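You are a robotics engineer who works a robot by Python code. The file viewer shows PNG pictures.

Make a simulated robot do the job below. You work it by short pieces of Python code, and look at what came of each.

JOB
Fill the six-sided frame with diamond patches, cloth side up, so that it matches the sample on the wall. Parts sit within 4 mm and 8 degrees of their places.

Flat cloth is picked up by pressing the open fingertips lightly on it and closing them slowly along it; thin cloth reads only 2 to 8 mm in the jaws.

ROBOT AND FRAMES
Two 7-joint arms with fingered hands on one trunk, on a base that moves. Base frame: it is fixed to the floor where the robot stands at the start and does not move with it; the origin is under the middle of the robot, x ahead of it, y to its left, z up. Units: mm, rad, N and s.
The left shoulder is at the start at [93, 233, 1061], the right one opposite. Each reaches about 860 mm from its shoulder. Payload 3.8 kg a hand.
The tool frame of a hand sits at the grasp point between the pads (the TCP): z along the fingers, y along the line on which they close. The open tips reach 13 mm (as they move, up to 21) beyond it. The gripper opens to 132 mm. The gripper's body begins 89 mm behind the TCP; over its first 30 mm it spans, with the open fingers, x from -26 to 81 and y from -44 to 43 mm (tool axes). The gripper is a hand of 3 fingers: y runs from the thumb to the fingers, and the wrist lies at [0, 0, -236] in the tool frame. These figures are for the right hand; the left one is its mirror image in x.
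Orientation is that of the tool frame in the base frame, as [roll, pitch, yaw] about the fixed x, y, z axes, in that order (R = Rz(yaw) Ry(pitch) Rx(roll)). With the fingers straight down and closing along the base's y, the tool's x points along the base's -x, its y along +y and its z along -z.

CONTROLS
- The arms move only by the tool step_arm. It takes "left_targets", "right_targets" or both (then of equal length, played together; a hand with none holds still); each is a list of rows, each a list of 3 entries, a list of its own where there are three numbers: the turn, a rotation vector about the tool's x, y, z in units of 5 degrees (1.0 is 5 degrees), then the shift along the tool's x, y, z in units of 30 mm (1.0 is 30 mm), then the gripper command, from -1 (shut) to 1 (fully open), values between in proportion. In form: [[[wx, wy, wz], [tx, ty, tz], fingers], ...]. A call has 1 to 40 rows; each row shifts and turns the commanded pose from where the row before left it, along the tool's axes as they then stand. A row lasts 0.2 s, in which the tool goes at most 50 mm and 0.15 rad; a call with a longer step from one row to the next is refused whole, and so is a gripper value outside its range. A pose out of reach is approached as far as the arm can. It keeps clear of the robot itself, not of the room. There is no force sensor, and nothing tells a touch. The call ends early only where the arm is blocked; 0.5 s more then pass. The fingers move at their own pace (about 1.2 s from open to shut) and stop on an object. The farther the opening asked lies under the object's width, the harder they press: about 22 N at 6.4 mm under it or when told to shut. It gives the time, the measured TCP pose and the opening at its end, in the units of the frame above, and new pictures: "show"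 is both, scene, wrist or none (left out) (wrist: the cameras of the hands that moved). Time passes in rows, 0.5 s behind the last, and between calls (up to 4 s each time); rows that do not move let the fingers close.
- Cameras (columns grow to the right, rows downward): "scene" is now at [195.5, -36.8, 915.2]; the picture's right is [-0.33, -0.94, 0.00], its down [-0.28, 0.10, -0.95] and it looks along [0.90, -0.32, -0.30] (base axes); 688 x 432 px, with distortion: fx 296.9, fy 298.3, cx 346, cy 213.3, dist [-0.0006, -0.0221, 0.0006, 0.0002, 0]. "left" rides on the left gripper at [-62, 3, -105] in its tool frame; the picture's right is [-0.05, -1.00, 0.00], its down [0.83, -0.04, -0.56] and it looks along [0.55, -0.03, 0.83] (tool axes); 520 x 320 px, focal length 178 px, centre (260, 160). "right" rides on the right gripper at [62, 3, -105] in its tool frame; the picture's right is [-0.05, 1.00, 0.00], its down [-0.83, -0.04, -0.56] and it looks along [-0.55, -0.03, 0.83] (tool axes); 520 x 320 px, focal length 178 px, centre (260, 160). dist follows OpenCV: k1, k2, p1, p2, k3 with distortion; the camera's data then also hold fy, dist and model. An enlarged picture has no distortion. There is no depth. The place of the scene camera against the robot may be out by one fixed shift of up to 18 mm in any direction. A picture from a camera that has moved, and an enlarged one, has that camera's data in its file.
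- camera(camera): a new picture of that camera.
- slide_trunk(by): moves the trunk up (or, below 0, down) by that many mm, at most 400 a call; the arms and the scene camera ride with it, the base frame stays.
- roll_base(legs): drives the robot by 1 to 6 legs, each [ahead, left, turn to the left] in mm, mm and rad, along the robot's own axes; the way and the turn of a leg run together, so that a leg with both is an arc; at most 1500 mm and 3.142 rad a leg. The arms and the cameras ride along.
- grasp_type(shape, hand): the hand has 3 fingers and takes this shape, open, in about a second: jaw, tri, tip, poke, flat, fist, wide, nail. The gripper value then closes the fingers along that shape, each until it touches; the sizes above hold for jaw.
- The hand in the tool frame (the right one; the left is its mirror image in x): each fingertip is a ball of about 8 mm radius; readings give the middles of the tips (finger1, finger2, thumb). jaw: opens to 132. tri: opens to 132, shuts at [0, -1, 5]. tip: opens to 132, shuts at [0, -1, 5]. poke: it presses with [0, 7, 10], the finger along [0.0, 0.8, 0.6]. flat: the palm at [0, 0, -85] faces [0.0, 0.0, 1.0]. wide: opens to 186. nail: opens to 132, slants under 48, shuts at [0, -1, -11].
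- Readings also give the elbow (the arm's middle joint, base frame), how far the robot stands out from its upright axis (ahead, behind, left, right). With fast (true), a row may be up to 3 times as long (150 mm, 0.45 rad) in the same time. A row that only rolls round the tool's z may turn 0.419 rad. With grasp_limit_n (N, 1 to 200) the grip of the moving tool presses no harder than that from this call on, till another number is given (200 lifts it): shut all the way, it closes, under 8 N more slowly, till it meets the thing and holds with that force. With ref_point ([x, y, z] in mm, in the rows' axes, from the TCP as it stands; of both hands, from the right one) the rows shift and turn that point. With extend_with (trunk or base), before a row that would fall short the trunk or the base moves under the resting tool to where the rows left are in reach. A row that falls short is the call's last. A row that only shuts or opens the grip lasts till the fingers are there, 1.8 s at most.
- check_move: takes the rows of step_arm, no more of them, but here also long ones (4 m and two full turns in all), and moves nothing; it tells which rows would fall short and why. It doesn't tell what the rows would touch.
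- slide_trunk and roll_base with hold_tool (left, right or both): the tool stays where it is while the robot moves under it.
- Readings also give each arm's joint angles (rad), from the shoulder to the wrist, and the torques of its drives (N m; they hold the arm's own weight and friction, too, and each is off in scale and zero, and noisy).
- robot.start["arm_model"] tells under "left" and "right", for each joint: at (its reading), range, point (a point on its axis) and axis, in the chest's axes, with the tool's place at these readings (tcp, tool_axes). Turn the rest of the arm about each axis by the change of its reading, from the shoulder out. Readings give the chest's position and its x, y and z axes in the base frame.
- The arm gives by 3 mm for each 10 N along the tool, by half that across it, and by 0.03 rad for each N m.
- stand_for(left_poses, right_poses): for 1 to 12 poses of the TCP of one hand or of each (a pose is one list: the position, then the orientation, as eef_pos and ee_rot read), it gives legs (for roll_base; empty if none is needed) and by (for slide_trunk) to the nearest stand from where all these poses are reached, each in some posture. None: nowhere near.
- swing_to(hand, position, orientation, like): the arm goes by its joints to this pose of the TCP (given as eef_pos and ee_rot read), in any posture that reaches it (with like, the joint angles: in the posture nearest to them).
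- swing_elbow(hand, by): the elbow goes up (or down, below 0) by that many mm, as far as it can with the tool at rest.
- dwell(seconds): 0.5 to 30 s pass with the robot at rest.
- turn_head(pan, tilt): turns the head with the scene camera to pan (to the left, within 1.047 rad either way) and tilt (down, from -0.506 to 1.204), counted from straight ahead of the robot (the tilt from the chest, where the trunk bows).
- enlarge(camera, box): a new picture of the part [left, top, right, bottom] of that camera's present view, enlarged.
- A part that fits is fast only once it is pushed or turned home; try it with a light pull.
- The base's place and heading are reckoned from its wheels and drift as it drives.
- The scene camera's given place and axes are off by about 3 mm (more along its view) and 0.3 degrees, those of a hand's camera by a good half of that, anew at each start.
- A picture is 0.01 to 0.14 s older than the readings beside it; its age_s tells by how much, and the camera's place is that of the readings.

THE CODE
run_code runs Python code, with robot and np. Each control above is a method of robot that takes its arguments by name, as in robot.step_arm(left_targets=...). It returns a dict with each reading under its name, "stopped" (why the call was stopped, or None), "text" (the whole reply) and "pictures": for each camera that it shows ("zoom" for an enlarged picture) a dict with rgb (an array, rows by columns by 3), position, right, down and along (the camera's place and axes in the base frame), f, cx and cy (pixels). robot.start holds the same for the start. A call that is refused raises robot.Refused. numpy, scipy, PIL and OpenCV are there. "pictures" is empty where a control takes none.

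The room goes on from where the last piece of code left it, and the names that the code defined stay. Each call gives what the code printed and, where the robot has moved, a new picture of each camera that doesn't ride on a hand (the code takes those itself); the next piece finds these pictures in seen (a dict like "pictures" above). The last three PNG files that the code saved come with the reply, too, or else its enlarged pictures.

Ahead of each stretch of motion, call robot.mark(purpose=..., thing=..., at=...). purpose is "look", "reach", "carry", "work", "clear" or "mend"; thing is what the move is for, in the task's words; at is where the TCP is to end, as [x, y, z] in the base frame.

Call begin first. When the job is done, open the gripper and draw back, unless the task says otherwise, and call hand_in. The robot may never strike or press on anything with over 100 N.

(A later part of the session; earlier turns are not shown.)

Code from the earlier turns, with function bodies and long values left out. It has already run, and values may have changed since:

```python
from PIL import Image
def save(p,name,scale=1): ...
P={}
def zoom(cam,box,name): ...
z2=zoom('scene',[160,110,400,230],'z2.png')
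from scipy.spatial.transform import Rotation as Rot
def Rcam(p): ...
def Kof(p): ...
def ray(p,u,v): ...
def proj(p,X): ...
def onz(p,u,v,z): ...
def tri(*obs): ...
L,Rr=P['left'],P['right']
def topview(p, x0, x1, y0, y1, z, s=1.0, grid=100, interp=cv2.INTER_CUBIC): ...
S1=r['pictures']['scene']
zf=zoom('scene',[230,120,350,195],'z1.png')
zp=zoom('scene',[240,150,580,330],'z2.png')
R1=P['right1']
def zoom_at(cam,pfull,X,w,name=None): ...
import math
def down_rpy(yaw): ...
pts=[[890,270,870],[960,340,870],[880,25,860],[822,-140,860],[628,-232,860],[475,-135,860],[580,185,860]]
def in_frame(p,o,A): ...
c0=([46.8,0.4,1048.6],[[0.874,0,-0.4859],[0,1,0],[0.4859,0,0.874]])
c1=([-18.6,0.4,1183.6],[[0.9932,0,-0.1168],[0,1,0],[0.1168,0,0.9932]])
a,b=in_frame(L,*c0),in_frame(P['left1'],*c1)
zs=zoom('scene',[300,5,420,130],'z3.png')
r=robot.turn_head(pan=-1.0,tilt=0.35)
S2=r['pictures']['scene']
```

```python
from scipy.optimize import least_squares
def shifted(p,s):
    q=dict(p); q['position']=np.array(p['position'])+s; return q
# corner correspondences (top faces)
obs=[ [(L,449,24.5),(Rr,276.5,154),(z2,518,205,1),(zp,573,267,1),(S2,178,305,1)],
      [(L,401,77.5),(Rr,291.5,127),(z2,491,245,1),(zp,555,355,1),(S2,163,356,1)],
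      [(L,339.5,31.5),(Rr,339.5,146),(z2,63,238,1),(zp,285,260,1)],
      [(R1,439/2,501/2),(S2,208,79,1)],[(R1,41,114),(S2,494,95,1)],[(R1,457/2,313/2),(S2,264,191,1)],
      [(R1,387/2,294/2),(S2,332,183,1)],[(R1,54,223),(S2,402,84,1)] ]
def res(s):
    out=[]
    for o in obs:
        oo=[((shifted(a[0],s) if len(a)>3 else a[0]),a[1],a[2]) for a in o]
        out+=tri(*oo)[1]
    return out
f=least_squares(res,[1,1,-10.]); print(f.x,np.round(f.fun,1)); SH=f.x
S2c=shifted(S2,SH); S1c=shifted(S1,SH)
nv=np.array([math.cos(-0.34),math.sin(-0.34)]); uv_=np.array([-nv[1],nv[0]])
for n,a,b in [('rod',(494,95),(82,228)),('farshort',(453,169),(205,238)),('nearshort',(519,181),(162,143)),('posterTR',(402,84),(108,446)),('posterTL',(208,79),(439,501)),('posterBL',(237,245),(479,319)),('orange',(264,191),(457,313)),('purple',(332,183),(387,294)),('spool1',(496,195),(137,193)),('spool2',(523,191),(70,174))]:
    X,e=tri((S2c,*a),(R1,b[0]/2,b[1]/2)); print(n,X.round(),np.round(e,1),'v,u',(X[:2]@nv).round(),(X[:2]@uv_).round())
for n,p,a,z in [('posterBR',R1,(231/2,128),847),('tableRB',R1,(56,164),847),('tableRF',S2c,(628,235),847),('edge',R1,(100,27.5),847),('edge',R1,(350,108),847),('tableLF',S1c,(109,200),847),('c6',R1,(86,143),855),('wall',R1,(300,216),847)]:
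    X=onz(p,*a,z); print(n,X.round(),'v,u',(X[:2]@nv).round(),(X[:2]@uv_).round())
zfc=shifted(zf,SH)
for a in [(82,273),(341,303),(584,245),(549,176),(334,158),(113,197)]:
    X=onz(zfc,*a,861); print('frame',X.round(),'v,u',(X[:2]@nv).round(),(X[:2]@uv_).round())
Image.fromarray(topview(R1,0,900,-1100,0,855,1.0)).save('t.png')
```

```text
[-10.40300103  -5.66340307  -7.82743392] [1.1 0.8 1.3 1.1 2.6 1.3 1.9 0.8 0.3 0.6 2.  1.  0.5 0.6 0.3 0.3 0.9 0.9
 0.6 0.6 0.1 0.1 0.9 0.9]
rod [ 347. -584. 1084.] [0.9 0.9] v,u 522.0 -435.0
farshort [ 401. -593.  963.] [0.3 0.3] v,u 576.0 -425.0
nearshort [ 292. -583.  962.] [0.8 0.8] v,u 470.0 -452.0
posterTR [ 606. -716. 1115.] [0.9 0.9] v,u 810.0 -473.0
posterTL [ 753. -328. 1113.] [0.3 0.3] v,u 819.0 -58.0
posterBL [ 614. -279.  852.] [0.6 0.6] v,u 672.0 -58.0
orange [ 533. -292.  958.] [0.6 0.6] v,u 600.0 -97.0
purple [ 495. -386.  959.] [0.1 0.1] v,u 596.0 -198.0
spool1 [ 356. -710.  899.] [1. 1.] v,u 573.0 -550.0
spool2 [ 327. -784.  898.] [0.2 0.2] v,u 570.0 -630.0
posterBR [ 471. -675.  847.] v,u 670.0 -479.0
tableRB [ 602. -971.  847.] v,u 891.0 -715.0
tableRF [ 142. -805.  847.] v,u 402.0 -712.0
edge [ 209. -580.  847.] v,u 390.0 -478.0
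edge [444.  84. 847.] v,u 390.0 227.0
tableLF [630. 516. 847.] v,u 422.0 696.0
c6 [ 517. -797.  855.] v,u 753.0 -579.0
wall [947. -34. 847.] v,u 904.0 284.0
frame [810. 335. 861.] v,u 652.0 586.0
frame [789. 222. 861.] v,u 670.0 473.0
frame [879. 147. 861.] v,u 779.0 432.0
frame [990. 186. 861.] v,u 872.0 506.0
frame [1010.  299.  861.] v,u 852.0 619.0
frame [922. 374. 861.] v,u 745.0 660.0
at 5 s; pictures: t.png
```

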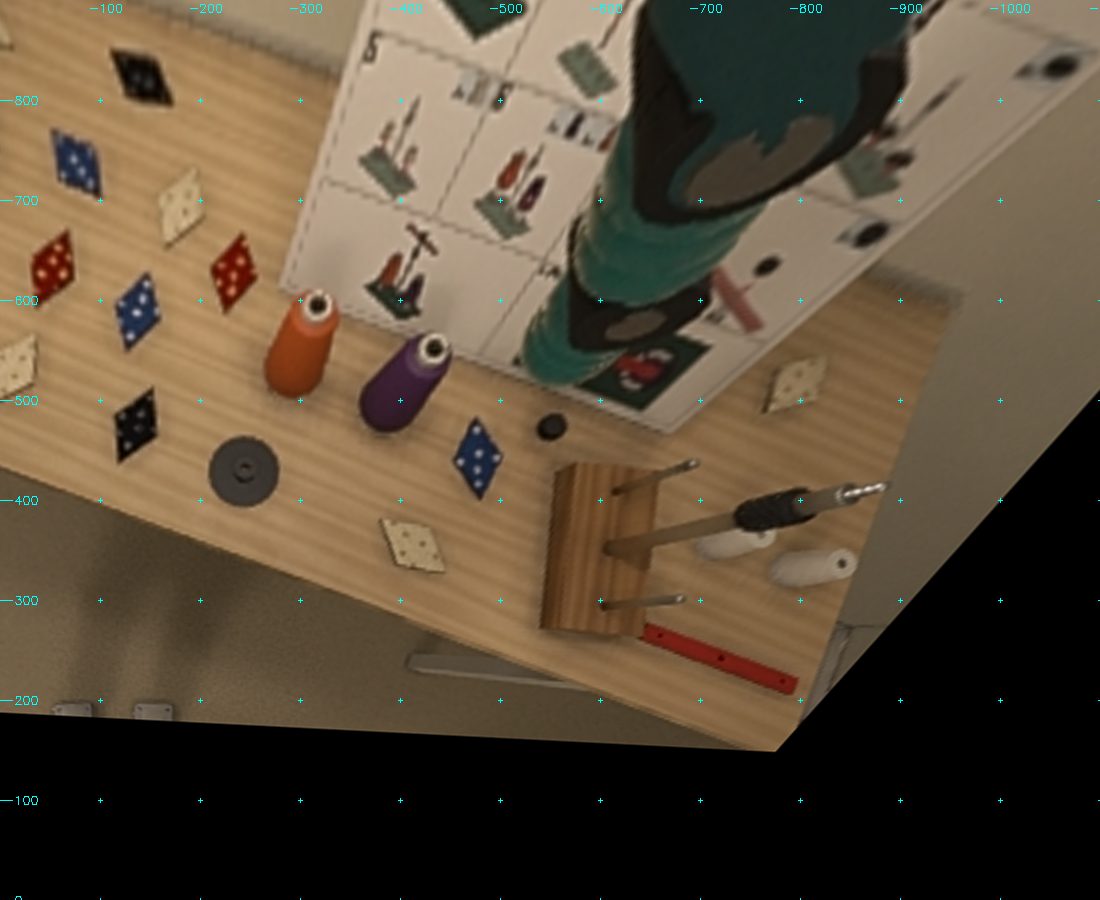

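```python
AM=robot.start['arm_model']
def fk(h,q):
    m=AM[h]; T=np.eye(4); pts=[]
    for i in range(7):
        a=np.array(m['axis'][i]); a=a/np.linalg.norm(a); p=np.array(m['point'][i])
        pts.append(T[:3,:3]@p+T[:3,3])
        R=Rot.from_rotvec(a*(q[i]-m['at'][i])).as_matrix(); Ti=np.eye(4); Ti[:3,:3]=R; Ti[:3,3]=p-R@p
        T=T@Ti
    return T[:3,:3]@np.array(m['tcp'])+T[:3,3], T[:3,:3]@np.array(m['tool_axes']).T, np.array(pts)
def Rdown(psi): return Rot.from_euler('xyz',[math.pi,0,math.pi+psi]).as_matrix()
def chest_of(x,y,th,c=c1):
    Rz=Rot.from_euler('z',th).as_matrix()
    return Rz@(np.array(c[0])-[2.4,.5,0])+[x,y,0], Rz@np.array(c[1]).T
def ik(h,pos,R,chest,q0):
    o,A=chest; pc=A.T@(np.array(pos)-o); Rc=A.T@R
    rg=np.array(AM[h]['range']); q0=np.clip(q0,rg[:,0]+1e-3,rg[:,1]-1e-3)
    def f(q):
        p,Rr_,_=fk(h,q); return np.r_[(p-pc),200*Rot.from_matrix(Rr_@Rc.T).as_rotvec(),0.5*(q-q0)]
    s=least_squares(f,q0,bounds=(rg[:,0],rg[:,1]),max_nfev=60)
    pts=fk(h,s.x)[2]@A.T+o
    return s.x,np.linalg.norm(s.fun[:6]),pts
def vu(v,u): return nv*v+uv_*u
qR=np.array(r['right_joint angles']); qL=np.array(r['left_joint angles'])
o,A=chest_of(2.4,.5,0); print(A@fk('right',qR)[0]+o,r['right_eef_pos'],A@fk('left',qL)[0]+o,r['left_eef_pos'])
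# neighbour table corner, room corner
print('neigh',tri((S1c,24,247),(R1,977/2,236/2)), 'corner',onz(S2c,600,345,0))
X=tri((S1c,24,247),(R1,977/2,236/2))[0]; print(X[:2]@nv,X[:2]@uv_)
X=onz(S2c,600,345,0); print(X[:2]@nv,X[:2]@uv_)
X=onz(S2c,688,395,0); print(X[:2]@nv,X[:2]@uv_)
for u,v in [(480,402),(500,372),(465,450),(660,372),(690,410)]:
    print(u,v,[onz(P['left1'],u/2,v/2,z).round() for z in (850,900,950)])
tg={'c2':(755,30),'c3':(880,25),'c4':(690,-180),'c1':(530,-10),'r1':(545,85),'r2':(632,-50),'r3':(628,-232),'k1':(580,185),'k2':(475,-135),'k3':(822,-140)}
for k in range(6):
    a=math.radians(19.5+60*k); tg['O%d'%k]=(900+75*math.cos(a),260+75*math.sin(a))
for (v,u,th) in [(190,520,0),(190,520,-0.15),(190,520,0.15),(190,470,0)]:
    b=vu(v,u); ch=chest_of(b[0],b[1],th); print('stand',v,u,th,b.round())
    s=''
    for n,p in tg.items():
        q,e,pts=ik('right',[p[0],p[1],870],Rdown(0.5),ch,np.array([1.0,1.2,.9,1.2,-1.0,1.5,1.5])); s+=' %s:%.0f(e%.2f)'%(n,e,q[3])
    print(s); s=''
    for n,p in tg.items():
        if n[0]=='O':
            q,e,pts=ik('left',[p[0],p[1],870],Rdown(0.5),ch,np.array([1.9,.9,-.97,1.2,-1.2,1.5,-.4])); s+=' %s:%.0f(e%.2f)'%(n,e,q[3])
    print(' L',s)
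```

```text
[ 320.02351019 -190.21906917 1292.03408704] [320.1, -189.4, 1292.2] [ 420.88956999  128.75827907 1219.87366424] [421.3, 127.9, 1220.8]
neigh (array([515.60626315, 585.85386377, 809.1455362 ]), [0.8085651555375708, 0.8085651555375685]) corner [   60.43405805 -1718.12589952     0.        ]
290.71550870975943 724.2644967776681
629.947300346961 -1599.6172294505425
267.7933337365436 -1618.3619789838424
480 402 [array([-27., 182., 850.]), array([ 27., 177., 900.]), array([ 80., 171., 950.])]
500 372 [array([ 51., 145., 850.]), array([ 96., 144., 900.]), array([142., 143., 950.])]
465 450 [array([-174.,  216.,  850.]), array([-105.,  207.,  900.]), array([-36., 198., 950.])]
660 372 [array([  65., -139.,  850.]), array([ 109., -111.,  900.]), array([153., -82., 950.])]
690 410 [array([ -29., -224.,  850.]), array([  25., -186.,  900.]), array([  79., -149.,  950.])]
stand 190 520 0 [353. 427.]
 c2:0(e1.81) c3:0(e1.22) c4:0(e1.46) c1:0(e2.40) r1:11(e2.51) r2:0(e2.04) r3:0(e1.43) k1:10(e2.51) k2:0(e2.12) k3:0(e1.05) O0:0(e0.57) O1:0(e1.04) O2:0(e1.50) O3:0(e1.62) O4:0(e1.34) O5:0(e0.83)
 L  O0:59(e0.19) O1:11(e0.19) O2:0(e0.79) O3:6(e0.19) O4:55(e0.19) O5:80(e0.19)
stand 190 520 -0.15 [353. 427.]
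 c2:0(e1.67) c3:0(e0.98) c4:0(e1.35) c1:0(e2.32) r1:0(e2.48) r2:0(e1.95) r3:0(e1.33) k1:0(e2.46) k2:0(e2.05) k3:0(e0.81) O0:15(e0.19) O1:0(e0.72) O2:0(e1.31) O3:0(e1.45) O4:0(e1.12) O5:2(e0.19)
 L  O0:38(e0.19) O1:0(e0.65) O2:0(e1.06) O3:0(e0.70) O4:35(e0.19) O5:59(e0.19)
stand 190 520 0.15 [353. 427.]
 c2:0(e1.93) c3:0(e1.40) c4:0(e1.55) c1:0(e2.47) r1:19(e2.51) r2:0(e2.13) r3:0(e1.51) k1:31(e2.51) k2:0(e2.16) k3:0(e1.21) O0:0(e0.96) O1:0(e1.28) O2:0(e1.67) O3:0(e1.78) O4:0(e1.52) O5:0(e1.11)
 L  O0:80(e0.19) O1:31(e0.19) O2:1(e0.20) O3:23(e0.28) O4:73(e0.27) O5:100(e0.19)
stand 190 470 0 [336. 380.]
 c2:0(e1.81) c3:0(e1.20) c4:0(e1.58) c1:0(e2.47) r1:15(e2.51) r2:0(e2.11) r3:0(e1.58) k1:0(e2.51) k2:0(e2.25) k3:0(e1.14) O0:9(e0.19) O1:0(e0.78) O2:0(e1.34) O3:0(e1.51) O4:0(e1.23) O5:0(e0.58)
 L  O0:53(e0.19) O1:5(e0.19) O2:0(e0.92) O3:0(e0.53) O4:43(e0.19) O5:70(e0.19)
at 5 s; pictures: none, as the robot has not moved
```

```python
robot.mark(purpose='reach',thing='two cream diamond patches at the right end of the table',at=[325,-650,1292])
r=robot.roll_base(legs=[[5,-460,0]])
print(r['text'])
S3=r['pictures']['scene']
r=robot.grasp_type(shape='nail',hand='right')
print(r['text'])
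for c in ['left','right']:
    P[c+'2']=robot.camera(camera=c)['pictures'][c]; save(P[c+'2'],c+'.png',2)
```

```text
time_s: 9.5
left_eef_pos: [424.9, -337.6, 1220.6]
left_ee_rot: [3.14, 0.0, -3.14]
left_grip_width: 131.7
left_shape: jaw
left_fingertips: [[-12.5, 74.6, 5.3], [11.4, 74.2, 3.8], [0.0, -74.2, 4.5]]
left_joint angles: [1.89, 0.918, -0.972, 1.56, -1.211, 2.009, -0.382]
left_joint torques: [15.62, 4.27, 7.18, -0.99, -0.08, 0.11, -0.13]
left_elbow: [300.7, -101.8, 1320.1]
right_eef_pos: [323.9, -656.2, 1292.7]
right_ee_rot: [3.14, 0.0, -3.138]
right_grip_width: 132.0
right_shape: jaw
right_fingertips: [[12.2, 74.0, 5.2], [-11.9, 74.5, 4.6], [1.0, -74.4, 4.0]]
right_joint angles: [-0.524, 2.562, 1.391, 1.583, -0.728, 1.857, 2.51]
right_joint torques: [12.0, 1.54, 2.65, -2.69, -0.06, -0.03, -0.01]
right_elbow: [144.7, -869.9, 1424.4]
trunk travel left (down, up): [-482.0, -1.0]
robot x, y, heading: [2.9, -467.0, 0.008]
stands out: [508.0, 280.0, 436.0, 482.0]
chest position: [-15.7, -466.6, 1184.0]
chest axes: [[0.9932, 0.0029, -0.1168], [-0.0028, 1.0, 0.0012], [0.1168, -0.0009, 0.9932]]
head pan, tilt: [-0.801, 0.353]
time_s: 10.4
left_eef_pos: [424.6, -335.2, 1221.0]
left_ee_rot: [3.14, 0.0, -3.14]
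left_grip_width: 131.7
left_shape: jaw
left_fingertips: [[-12.5, 74.6, 5.3], [11.4, 74.2, 3.8], [0.0, -74.2, 4.5]]
left_joint angles: [1.89, 0.92, -0.972, 1.56, -1.21, 2.009, -0.382]
left_joint torques: [15.79, 4.21, 7.21, -0.89, -0.05, 0.06, -0.13]
left_elbow: [300.7, -101.8, 1320.1]
right_eef_pos: [324.8, -654.6, 1293.4]
right_ee_rot: [3.141, 0.0, -3.138]
right_grip_width: 132.0
right_shape: nail
right_fingertips: [[12.2, 74.0, 5.2], [-11.9, 74.5, 4.6], [1.0, -74.4, 4.0]]
right_joint angles: [-0.524, 2.562, 1.391, 1.583, -0.728, 1.857, 2.51]
right_joint torques: [12.09, 1.27, 2.65, -2.66, -0.09, 0.02, 0.01]
right_elbow: [143.0, -867.7, 1424.7]
trunk travel left (down, up): [-482.0, -1.0]
robot x, y, heading: [2.9, -466.7, 0.008]
stands out: [508.0, 280.0, 438.0, 480.0]
chest position: [-15.1, -465.9, 1184.4]
chest axes: [[0.9931, 0.0028, -0.1169], [-0.0028, 1.0, 0.0], [0.1169, 0.0003, 0.9931]]
head pan, tilt: [-0.801, 0.353]
at 10 s; pictures: scene, left.png, right.png
```

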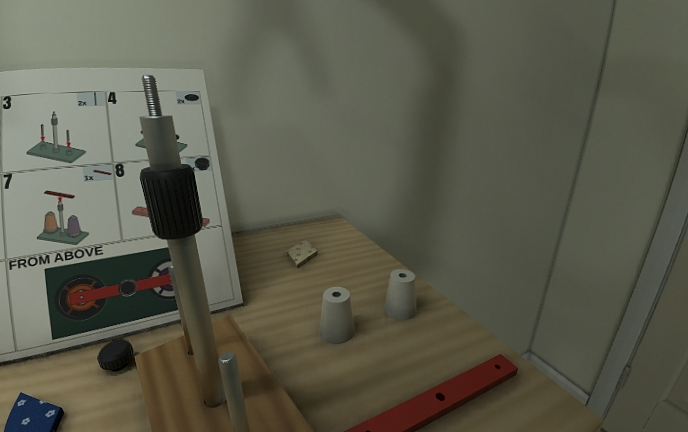

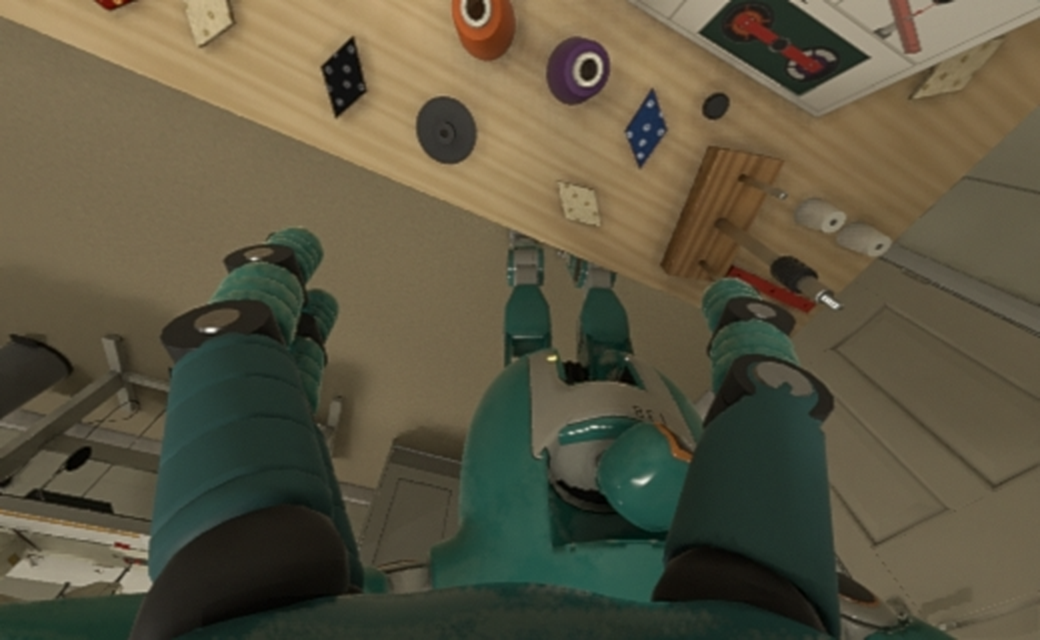

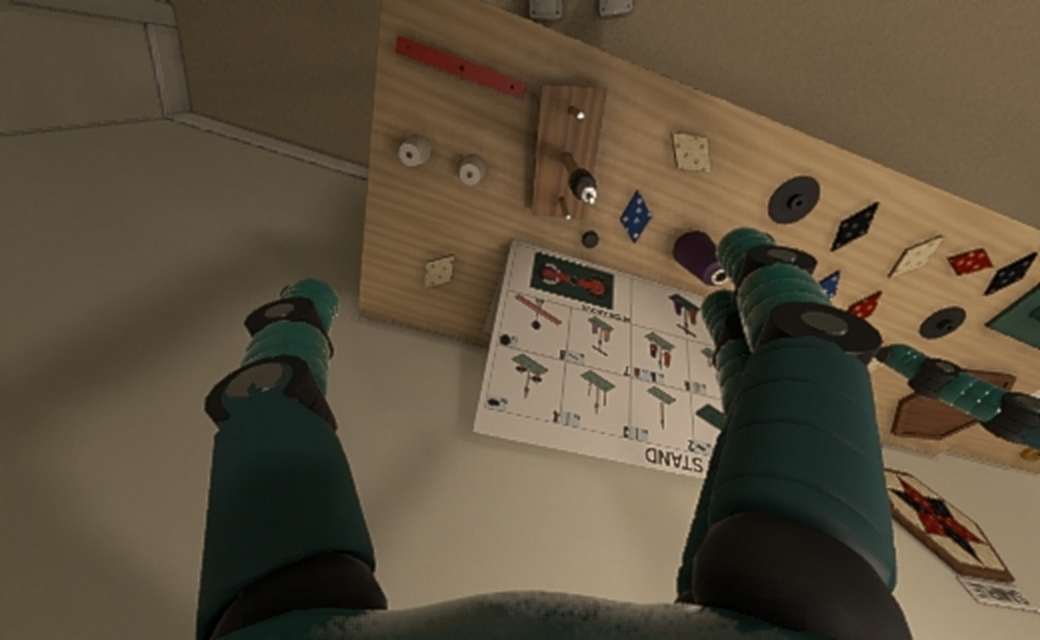

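```python
R2,L2=P['right2'],P['left2']
a=zoom_at('right',R2,[517,-797,855],87); b=zoom_at('left',L2,[355,-410,855],87); c=zoom_at('right',R2,[355,-410,855],87)
S3=shifted(robot.camera(camera='scene')['pictures']['scene'],SH)
d=shifted(zoom_at('scene',S3,[517,-797,855],115),SH)
ims=[topview(a,457,577,-857,-737,855,5,20),topview(d,457,577,-857,-737,855,5,20),topview(b,295,415,-470,-350,855,5,20),topview(c,295,415,-470,-350,855,5,20)]
Image.fromarray(np.vstack([np.hstack(ims[:2]),np.hstack(ims[2:])])).save('t.png')
save(d,'z1.png',2)
```

```text
at 10 s; pictures: t.png, z1.png
```

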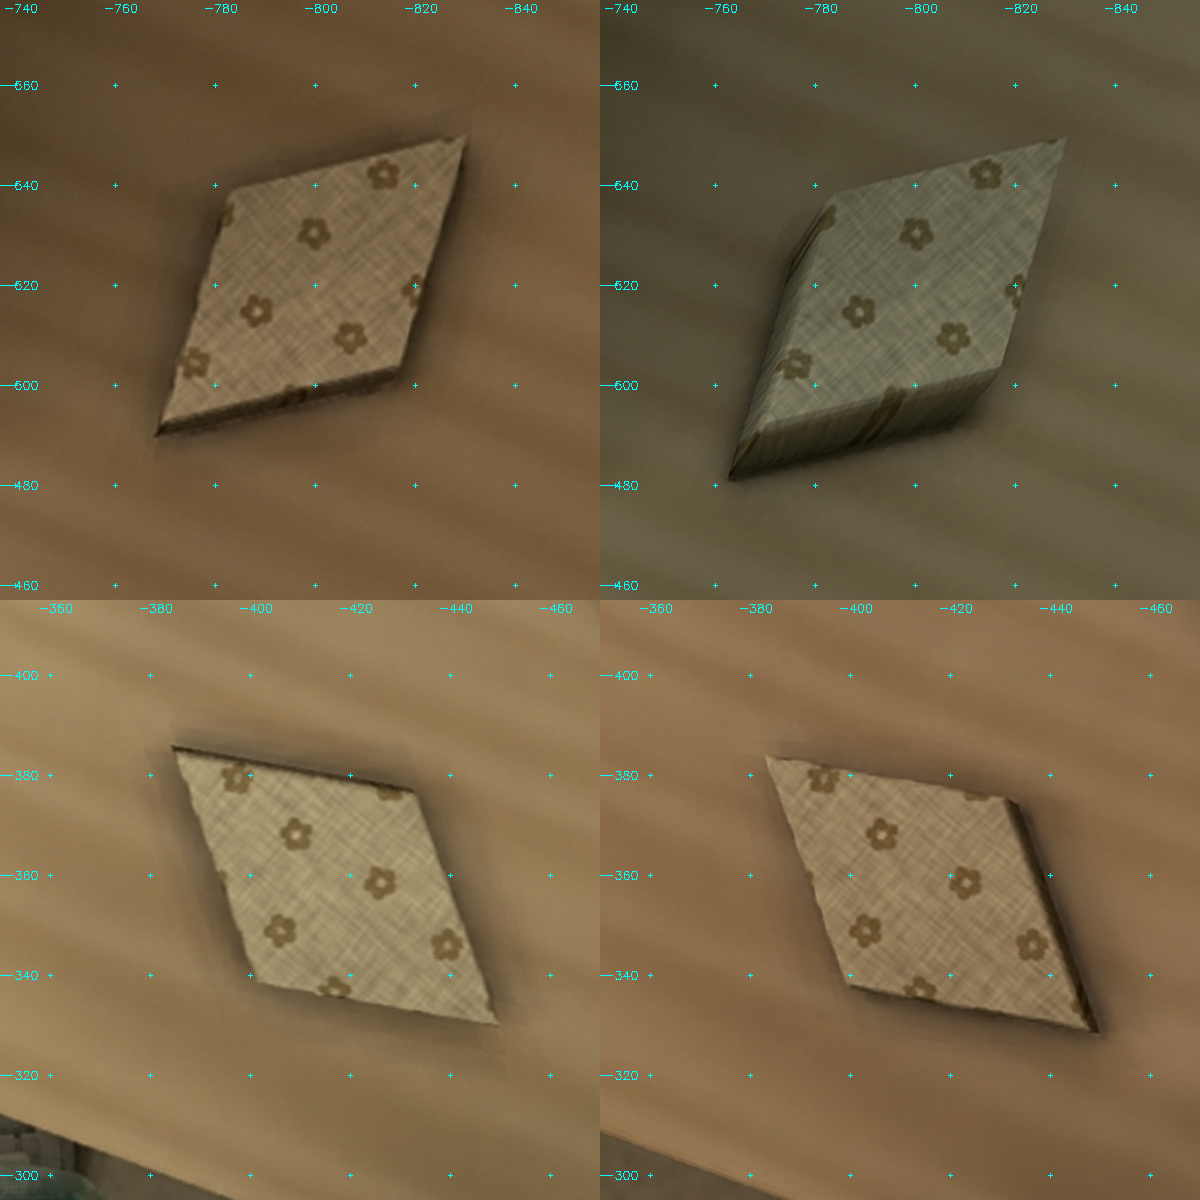

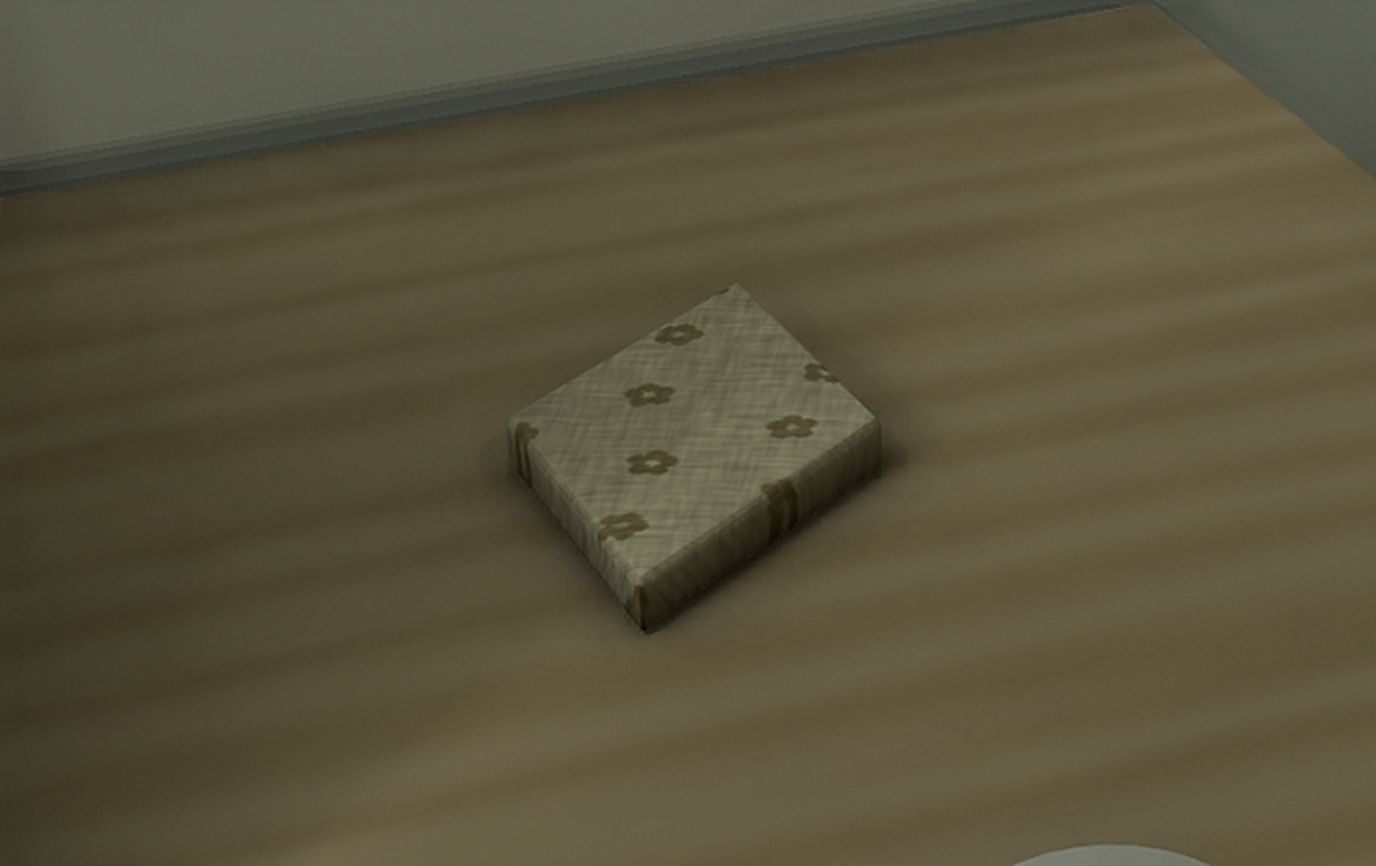

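```python
z0p=dict(position=np.array([195.5,-36.8,915.2])+SH,right=np.array([-0.3332,-0.9429,0.]),down=np.array([-0.2845,0.1005,-0.9534]),along=np.array([0.8989,-0.3177,-0.3018]),f=995.4,cx=987.5,cy=745.2)
zsc=shifted(zs,SH)
zs2=zoom('right',[425,220,520,315],'z1.png')
for n,a,b in [('TL',(219,33),(252,93)),('TR',(405,31),(408,86)),('R',(529,215),(484,257)),('BR',(466,381),(396,408)),('BL',(291,381),(259,397)),('L',(167,216),(191,256)),('ctr',(340,213),(324,257))]:
    X,e=tri((z0p,*a),(zsc,*b)); print(n,X.round(),np.round(e,1),'v,u',(X[:2]@nv).round(),(X[:2]@uv_).round())
save(zs2,'z1.png',2)
print({k:v for k,v in zs2.items() if k!='rgb'})
```

```text
TL [1027.  167. 1143.] [0.2 0.2] v,u 912.0 500.0
TR [ 973.   55. 1140.] [0.8 0.8] v,u 899.0 376.0
R [ 962.   -2. 1040.] [0.1 0.1] v,u 908.0 319.0
BR [980.  53. 939.] [1.1 1.1] v,u 907.0 377.0
BL [1014.  162.  939.] [0.1 0.1] v,u 902.0 491.0
L [1030.  216. 1038.] [0.2 0.2] v,u 899.0 547.0
ctr [ 986.  110. 1039.] [0.7 0.7] v,u 893.0 432.0
{'position': array([ 263.1, -650.9, 1397.4]), 'right': array([4.830e-02, 9.989e-01, 9.000e-04]), 'down': array([ 0.8311, -0.0407,  0.5546]), 'along': array([ 0.5541, -0.0261, -0.8321]), 'f': 600.6, 'cx': -355.8, 'cy': -202.1, 'age_s': 0.099}
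at 10 s; pictures: z1.png
```

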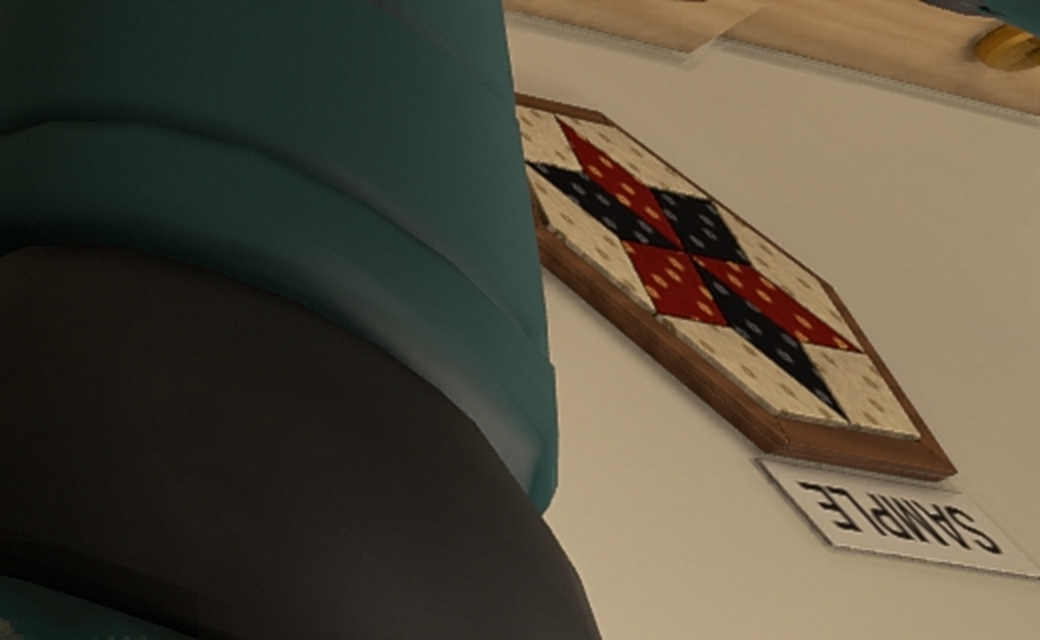

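```python
ST={}
def upd(r):
    global ST
    if 'right_eef_pos' in r: ST=r
    if r.get('stopped'): print('STOPPED',r['stopped'])
    return r
upd(r)
def pose(h,st=None):
    st=st or ST
    return np.array(st[h+'_eef_pos'],float),Rot.from_euler('xyz',st[h+'_ee_rot']).as_matrix()
def psi_of(R): return math.atan2(-R[1,0],-R[0,0])
def gv(w): return float(np.clip(2*w/132-1,-1,1))
def wrap(a,p=2*math.pi): return (a+p/2)%p-p/2
def rows_from(p0,R0,seq):
    rows=[];p,R=p0,R0
    for (p1,R1,g) in seq:
        rows.append([(Rot.from_matrix(R.T@R1).as_rotvec()/math.radians(5)).tolist(),(R.T@(p1-p)/30).tolist(),float(g)]); p,R=p1,R1
    return rows
def plan(h,wps,psi,g,vmax=42,v0=8,v1=6,acc=14,blend=30,turn=(0,1),gfrom=0.0,g0=None,psi0=None,R1=None,start=None,wmax=0.135):
    """smooth path through waypoints; yaw goes to psi (unwrapped) over the part 'turn' of the rows"""
    p0,R0=start or pose(h)
    W=[p0]+[np.array(w,float) for w in wps]
    pts=[W[0]]
    for i in range(1,len(W)-1):
        a,b,c=W[i-1],W[i],W[i+1]; la,lc=np.linalg.norm(a-b),np.linalg.norm(c-b)
        bl=blend[i-1] if isinstance(blend,(list,tuple)) else blend
        A=b+(a-b)/la*min(bl,la*(0.5 if i>1 else .8)); C=b+(c-b)/lc*min(bl,lc*(0.5 if i<len(W)-2 else .8))
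        for t in np.linspace(0,1,12): pts.append((1-t)**2*A+2*t*(1-t)*b+t*t*C)
    pts.append(W[-1]); pts=np.array(pts)
    s=np.r_[0,np.cumsum(np.linalg.norm(np.diff(pts,axis=0),axis=1))]; Ltot=s[-1]
    ps0=psi_of(R0) if psi0 is None else psi0+wrap(psi_of(R0)-psi0)
    if psi0 is None: ps0=(ps0+math.pi/2+0.3)%(2*math.pi)-math.pi/2-0.3
    dps=psi-ps0
    vm=vmax
    while True:
        n=1
        while True:
            v=np.array([min(vm,v0+acc*i,v1+acc*(n-1-i)) for i in range(n)],float)
            if v.sum()>=Ltot: break
            n+=1
        i0=int(round(turn[0]*n)); i1=max(i0+1,int(round(turn[1]*n))); m=i1-i0
        w=np.zeros(n); w[i0:i1]=[min(1,0.4+0.35*i,0.4+0.35*(m-1-i)) for i in range(m)]; w=w/w.sum()
        if abs(dps)*w.max()<=wmax or vm<0.2: break
        vm=min(vm,v.max())*0.93
    ss=np.cumsum(v)/v.sum()*Ltot; fr=np.cumsum(w)
    Rend=Rdown(psi) if R1 is None else R1
    e0=Rot.from_matrix(Rdown(ps0).T@R0).as_rotvec(); e1=Rot.from_matrix(Rdown(psi).T@Rend).as_rotvec()
    seq=[]
    for i in range(n):
        p=np.array([np.interp(ss[i],s,pts[:,k]) for k in range(3)])
        R=Rdown(ps0+dps*fr[i])@Rot.from_rotvec(e0+(e1-e0)*fr[i]).as_matrix()
        seq.append((p,R,g if (g0 is None or i>=gfrom*n) else g0))
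    return rows_from(p0,R0,seq)
def rep(h):
    p,R=pose(h); e=Rot.from_matrix(R@Rdown(psi_of(R)).T).as_rotvec()
    print(h,'t',ST['time_s'],p,'psi %.2f'%math.degrees(psi_of(R)),'tilt',np.degrees(e[:2]).round(2),'w',ST[h+'_grip_width'],'tips',ST[h+'_fingertips'],'q',ST[h+'_joint angles'],'elbow',ST[h+'_elbow'],'chest',ST['chest position'])
def run(h,rows,**kw):
    r=upd(robot.step_arm(**{h+'_targets':rows},**kw)); rep(h); return r
A_=49.2; T_=8.0; ZT=847.0
def rhomb(x,y,phi,z,inset=0.,a=None):
    a=(a or A_)-2*inset/math.sin(math.pi/3); e=np.array([math.cos(phi),math.sin(phi)]); n=np.array([-e[1],e[0]]); c=np.array([x,y])
    return np.array([[*(c+e*a*.8660254),z],[*(c+n*a/2),z],[*(c-e*a*.8660254),z],[*(c-n*a/2),z]])
def grasp_for(pp,psi_pref,off=6.):
    """options (psi,s,xy) sorted by nearness to psi_pref"""
    out=[]
    for s in(1,-1):
        for k in range(-2,3):
            ps=pp[2]+s*math.pi/6+k*math.pi
            out.append((abs(ps-psi_pref),ps,s,np.array(pp[:2])-s*off*np.array([math.cos(ps),math.sin(ps)])))
    out.sort(key=lambda t:t[0]); return [o[1:] for o in out]
c6=[521.0,-799.7,math.atan2(-61.5,59)]; c5=[357.5,-416.5,math.atan2(65.5,55)]
ps,s,xy=grasp_for(c6,0)[0]; print(np.degrees(ps),s,xy)
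rows=plan('right',[[xy[0]-10,xy[1]-8,1020],[*xy,900]],ps,gv(54),blend=80)
print(len(rows)); print(robot.check_move(right_targets=rows)['text'])
```

```text
-16.18853860920882 1 [ 515.23790315 -798.02720597]
15
right hand would fall short: row 11, 12, 13, 14 (row 11: joint 1, 2 at its end (1 is at the shoulder); short by 29.0 mm and 0.017 rad; another posture of the arm reaches the last pose; with extend_with the robot looks for a place from which the rows are in reach)
right fingertips at the last pose, as now bent (base frame): [[524.0, -723.0, 894.0], [547.0, -730.0, 894.0], [494.0, -870.0, 895.0]]
at 10 s; pictures: scene
```

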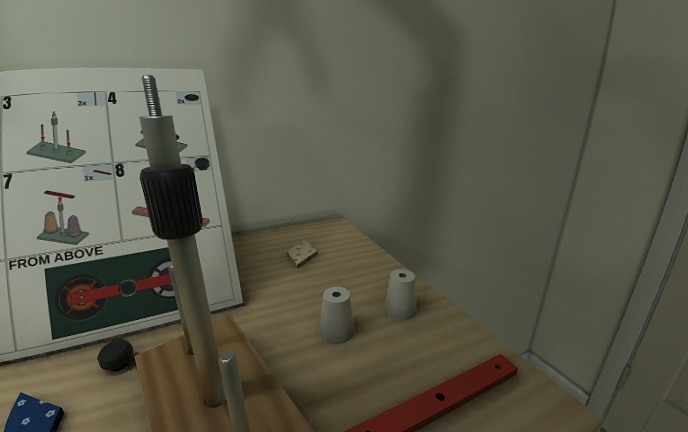

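```python
def chest_now(): return np.array(ST['chest position']),np.array(ST['chest axes']).T
rng=np.random.default_rng(0)
def postures(h,pos,R,chest,n=40):
    rg=np.array(AM[h]['range']); out=[]
    for i in range(n):
        q,e,pts=ik(h,pos,R,chest,rng.uniform(rg[:,0],rg[:,1]))
        if e<1: out.append((q,pts,np.minimum(q-rg[:,0],rg[:,1]-q).min()))
    out.sort(key=lambda t:(np.sign(t[0][5]),t[0][0])); return out
for pos in ([515,-798,870],[480,-800,1200]):
    print(pos)
    for q,pts,m in postures('right',pos,Rdown(ps),chest_now(),50): print(q.round(2),'elbow',pts[3].round(),'m %.2f'%m)
```

```text
[515, -798, 870]
[ 0.81  0.69 -0.24  1.42  0.82 -1.95 -0.95] elbow [ 240. -873. 1016.] m 0.06
[ 0.82  0.74 -0.3   1.42  0.89 -1.91 -0.91] elbow [ 240. -883. 1026.] m 0.10
[ 0.87  0.85 -0.48  1.43  1.06 -1.8  -0.83] elbow [ 240. -905. 1054.] m 0.21
[ 0.9   0.9  -0.57  1.43  1.13 -1.74 -0.8 ] elbow [ 241. -912. 1067.] m 0.26
[ 1.06 -0.1   0.92  1.44 -0.7  -2.01 -1.93] elbow [ 280. -645. 1001.] m 0.00
[ 1.29  1.14 -1.31  1.44  1.57 -1.34 -0.71] elbow [ 256. -932. 1176.] m 0.67
[ 1.76  1.09 -2.09  1.44  1.99 -0.96 -0.8 ] elbow [ 281. -893. 1267.] m 0.47
[ 1.84 -0.1   2.23  1.44 -1.63 -1.25 -2.25] elbow [ 329. -583. 1199.] m 0.30
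[ 2.    0.07  2.57  1.43 -1.92 -1.   -2.19] elbow [ 335. -614. 1258.] m 0.00
[ 0.79  0.61 -0.13  1.42 -2.44  2.01  2.13] elbow [ 241. -855. 1001.] m 0.00
[ 0.79  0.61 -0.13  1.42 -2.44  2.01  2.13] elbow [ 241. -855. 1001.] m 0.00
[ 0.82  0.74 -0.31  1.42 -2.25  1.91  2.23] elbow [ 240. -883. 1026.] m 0.10
[ 0.84  0.78 -0.37  1.42 -2.19  1.87  2.27] elbow [ 240. -892. 1036.] m 0.14
[ 1.06 -0.1   0.91  1.44  2.45  2.01  1.21] elbow [ 280. -645. 1001.] m 0.00
[ 1.06 -0.1   0.91  1.44  2.45  2.01  1.21] elbow [ 280. -645. 1001.] m 0.00
[ 1.23 -0.19  1.22  1.44  2.19  1.86  1.06] elbow [ 294. -608. 1038.] m 0.15
[ 1.39  1.15 -1.47  1.44 -1.5   1.26  2.43] elbow [ 261. -928. 1196.] m 0.57
[ 1.4   1.15 -1.49  1.44 -1.49  1.25  2.43] elbow [ 261. -927. 1198.] m 0.57
[ 1.49 -0.23  1.64  1.44  1.9   1.62  0.94] elbow [ 311. -580. 1100.] m 0.18
[ 1.83 -0.1   2.22  1.44  1.52  1.26  0.89] elbow [ 329. -582. 1197.] m 0.30
[ 1.85 -0.09  2.25  1.44  1.49  1.23  0.89] elbow [ 330. -584. 1204.] m 0.31
[1.94 0.   2.44 1.43 1.34 1.1  0.92] elbow [ 333. -599. 1237.] m 0.13
[1.95 0.01 2.45 1.43 1.33 1.09 0.92] elbow [ 333. -600. 1238.] m 0.12
[ 1.99  0.91 -2.57  1.43 -0.7   0.73  2.12] elbow [ 301. -836. 1312.] m 0.00
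[ 1.99  0.91 -2.57  1.43 -0.7   0.73  2.12] elbow [ 301. -836. 1312.] m 0.00
[2.   0.08 2.57 1.43 1.22 1.   0.95] elbow [ 335. -614. 1258.] m 0.00
[2.   0.08 2.57 1.43 1.22 1.   0.95] elbow [ 335. -614. 1258.] m 0.00
[480, -800, 1200]
[ 1.77  1.26 -1.06  1.37  1.79 -2.01 -0.7 ] elbow [ 241. -923. 1305.] m 0.00
[ 1.77  1.26 -1.06  1.37  1.79 -2.01 -0.7 ] elbow [ 241. -923. 1305.] m 0.00
[ 1.77  1.26 -1.06  1.37  1.79 -2.01 -0.7 ] elbow [ 241. -923. 1305.] m 0.00
[ 1.77  1.26 -1.06  1.37  1.79 -2.01 -0.7 ] elbow [ 241. -923. 1305.] m 0.00
[ 2.01  1.31 -1.45  1.37  1.95 -1.85 -0.76] elbow [ 222. -920. 1344.] m 0.16
[ 2.09 -0.    1.58  1.37 -1.78 -2.01 -2.3 ] elbow [ 315. -588. 1305.] m 0.00
[ 2.09 -0.    1.58  1.37 -1.78 -2.01 -2.3 ] elbow [ 315. -588. 1305.] m 0.00
[ 2.37  1.27 -2.04  1.37  2.19 -1.64 -0.87] elbow [ 199. -897. 1399.] m 0.37
[ 2.43  0.11  2.15  1.37 -2.18 -1.64 -2.14] elbow [ 268. -593. 1398.] m 0.36
[ 1.77  1.26 -1.06  1.37 -1.35  2.01  2.44] elbow [ 241. -923. 1305.] m 0.00
[ 1.77  1.26 -1.06  1.37 -1.35  2.01  2.44] elbow [ 241. -923. 1305.] m 0.00
[ 1.8   1.27 -1.1   1.37 -1.33  1.99  2.43] elbow [ 239. -923. 1310.] m 0.02
[ 1.98  1.31 -1.4   1.37 -1.21  1.87  2.39] elbow [ 224. -921. 1339.] m 0.14
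[ 2.    1.31 -1.45  1.37 -1.19  1.85  2.38] elbow [ 222. -920. 1344.] m 0.16
[ 2.09 -0.    1.58  1.37  1.37  2.01  0.84] elbow [ 315. -588. 1305.] m 0.00
[ 2.09 -0.    1.58  1.37  1.37  2.01  0.84] elbow [ 315. -588. 1305.] m 0.00
[ 2.09 -0.    1.58  1.37  1.37  2.01  0.84] elbow [ 315. -588. 1305.] m 0.00
[ 2.09 -0.    1.58  1.37  1.37  2.01  0.84] elbow [ 315. -588. 1305.] m 0.00
[ 2.14  1.31 -1.66  1.37 -1.11  1.77  2.35] elbow [ 213. -914. 1363.] m 0.23
[2.15 0.   1.68 1.37 1.3  1.95 0.85] elbow [ 308. -585. 1320.] m 0.06
[2.39 0.08 2.08 1.37 1.02 1.69 0.97] elbow [ 274. -589. 1386.] m 0.32
[ 2.42  1.25 -2.14  1.37 -0.91  1.61  2.24] elbow [ 196. -891. 1408.] m 0.40
[2.49 0.15 2.26 1.36 0.87 1.58 1.05] elbow [ 257. -602. 1416.] m 0.30
at 10 s; pictures: none, as the robot has not moved
```

```python
qR=np.array(ST['right_joint angles']); o,A=chest_now()
for pos,q0 in (([480,-800,1190],[2.1,1.3,-1.6,1.37,-1.13,1.8,2.36]),([500,-805,1050],[1.7,1.25,-1.5,1.37,-1.3,1.6,2.4])):
    q,e,_=ik('right',pos,Rdown(ps),(o,A),np.array(q0)); print(pos,q.round(2),e)
    for t in np.linspace(0,1,9):
        p,R,pts=fk('right',qR+(q-qR)*t); p=A@p+o; R=A@R
        print('  ',p.round(),'z axis',R[:,2].round(2),'elbow',(A@pts[3]+o).round(),'v,u',(p[:2]@nv).round(),(p[:2]@uv_).round())
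```

```text
[480, -800, 1190] [ 2.08  1.32 -1.6   1.4  -1.14  1.77  2.37] 0.00011657642766532355
   [ 324. -655. 1293.] z axis [ 0.  0. -1.] elbow [ 144. -870. 1424.] v,u 524.0 -510.0
   [ 333. -750. 1327.] z axis [ 0.15  0.01 -0.99] elbow [  83. -908. 1425.] v,u 564.0 -596.0
   [ 329. -840. 1334.] z axis [ 0.24  0.08 -0.97] elbow [  40. -947. 1398.] v,u 591.0 -682.0
   [ 331. -905. 1307.] z axis [ 0.27  0.18 -0.94] elbow [  26. -982. 1356.] v,u 614.0 -743.0
   [ 352. -932. 1261.] z axis [ 0.26  0.29 -0.92] elbow [   43. -1004.  1312.] v,u 643.0 -761.0
   [ 389. -918. 1215.] z axis [ 0.18  0.37 -0.91] elbow [   85. -1009.  1284.] v,u 673.0 -736.0
   [ 428. -876. 1184.] z axis [ 0.08  0.36 -0.93] elbow [ 139. -996. 1280.] v,u 696.0 -683.0
   [ 459. -829. 1174.] z axis [ 0.01  0.23 -0.97] elbow [ 188. -964. 1305.] v,u 710.0 -628.0
   [ 480. -800. 1190.] z axis [-0.  0. -1.] elbow [ 215. -919. 1355.] v,u 719.0 -594.0
[500, -805, 1050] [ 1.72  1.31 -1.47  1.52 -1.3   1.55  2.41] 0.00043527932763887567
   [ 324. -655. 1293.] z axis [ 0.  0. -1.] elbow [ 144. -870. 1424.] v,u 524.0 -510.0
   [ 343. -749. 1314.] z axis [ 0.14  0.   -0.99] elbow [  89. -908. 1422.] v,u 573.0 -592.0
   [ 348. -840. 1311.] z axis [ 0.23  0.05 -0.97] elbow [  50. -948. 1396.] v,u 608.0 -676.0
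   [ 354. -910. 1276.] z axis [ 0.27  0.12 -0.96] elbow [  35. -981. 1355.] v,u 637.0 -740.0
   [ 373. -942. 1218.] z axis [ 0.25  0.21 -0.94] elbow [   46. -1005.  1309.] v,u 666.0 -764.0
   [ 406. -934. 1154.] z axis [ 0.19  0.27 -0.94] elbow [   81. -1013.  1271.] v,u 694.0 -745.0
   [ 443. -894. 1100.] z axis [ 0.11  0.28 -0.95] elbow [  132. -1005.  1252.] v,u 716.0 -695.0
   [ 475. -843. 1064.] z axis [ 0.03  0.19 -0.98] elbow [ 187. -979. 1257.] v,u 729.0 -637.0
   [ 500. -805. 1050.] z axis [-0.  0. -1.] elbow [ 232. -939. 1285.] v,u 740.0 -592.0
at 10 s; pictures: none, as the robot has not moved
```

```python
robot.mark(purpose='reach',thing='far cream diamond patch',at=[515,-798,861])
q,e,_=ik('right',[495,-808,1090],Rdown(ps),(o,A),np.array([1.8,1.3,-1.5,1.5,-1.27,1.6,2.4]))
upd(robot.swing_to(hand='right',position=[495,-808,1090],orientation=[math.pi,0,wrap(math.pi+ps)],like=q.tolist())); rep('right')
rows=plan('right',[[*xy,900]],ps,gv(54))
cm=robot.check_move(right_targets=rows); print(cm['text'])
if 'would fall short' not in cm['text']:
    run('right',rows)
    R3=robot.camera(camera='right')['pictures']['right']; save(R3,'right.png',2)
    S=shifted(robot.camera(camera='scene')['pictures']['scene'],SH)
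    zoom_at('scene',S,[*xy,890],200,'z1.png')
```

```text
right t 15.9 [ 494.4 -807.2 1091.8] psi -16.19 tilt [ 0.19 -0.29] w 132.0 tips [[12.2, 74.0, 5.2], [-11.9, 74.5, 4.6], [1.0, -74.4, 4.0]] q [1.768, 1.333, -1.428, 1.499, -1.279, 1.639, 2.402] elbow [225.0, -938.2, 1297.6] chest [-16.6, -465.9, 1184.9]
every row is in reach
right fingertips at the last pose, as now bent (base frame): [[524.0, -725.0, 895.0], [547.0, -732.0, 895.0], [494.0, -872.0, 897.0]]
right t 18.6 [ 514.9 -799.6  901.6] psi -16.13 tilt [-0.21 -0.18] w 54.3 tips [[11.6, 34.7, -7.3], [-12.1, 34.8, -6.9], [0.0, -36.2, -7.9]] q [1.489, 1.192, -1.543, 1.477, -1.435, 1.267, 2.428] elbow [258.5, -929.1, 1223.1] chest [-14.5, -465.4, 1184.5]
at 19 s; pictures: scene, right.png, z1.png
```

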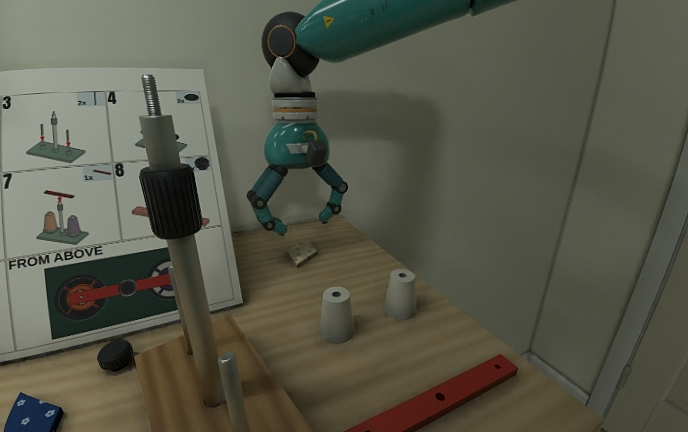

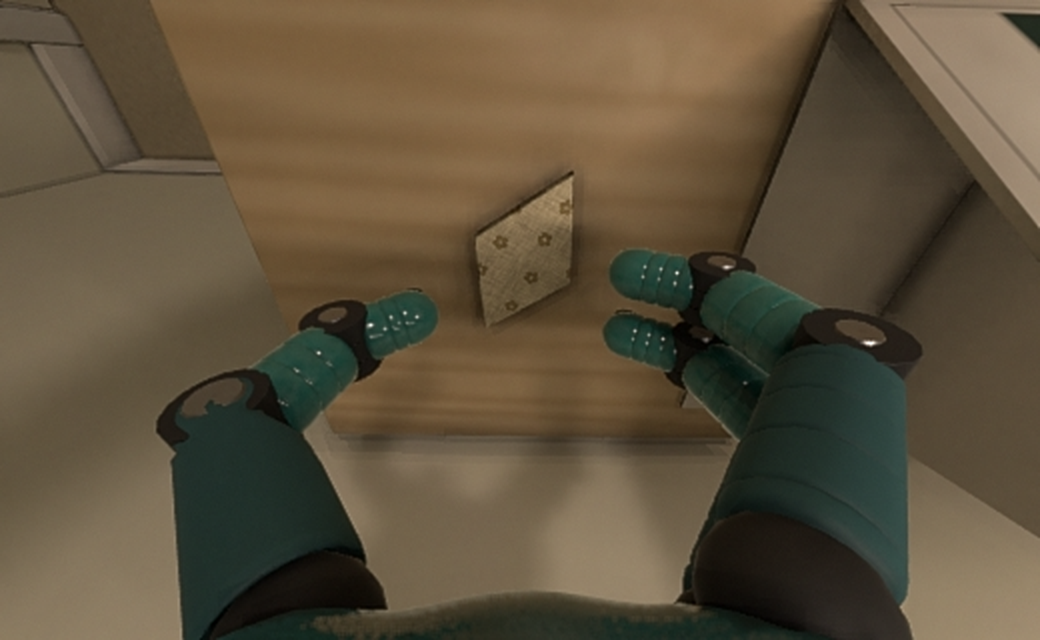

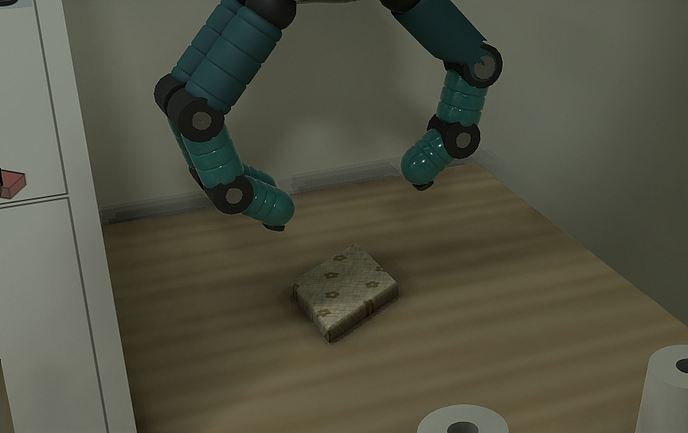

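```python
p=zoom_at('scene',S,[*xy,885],110); save(p,'z1.png',2); zS4=shifted(p,SH)
zc6=zoom_at('right',R3,[521,-800,855],150); save(zc6,'z2.png',2)
```

```text
at 19 s; pictures: z1.png, z2.png
```

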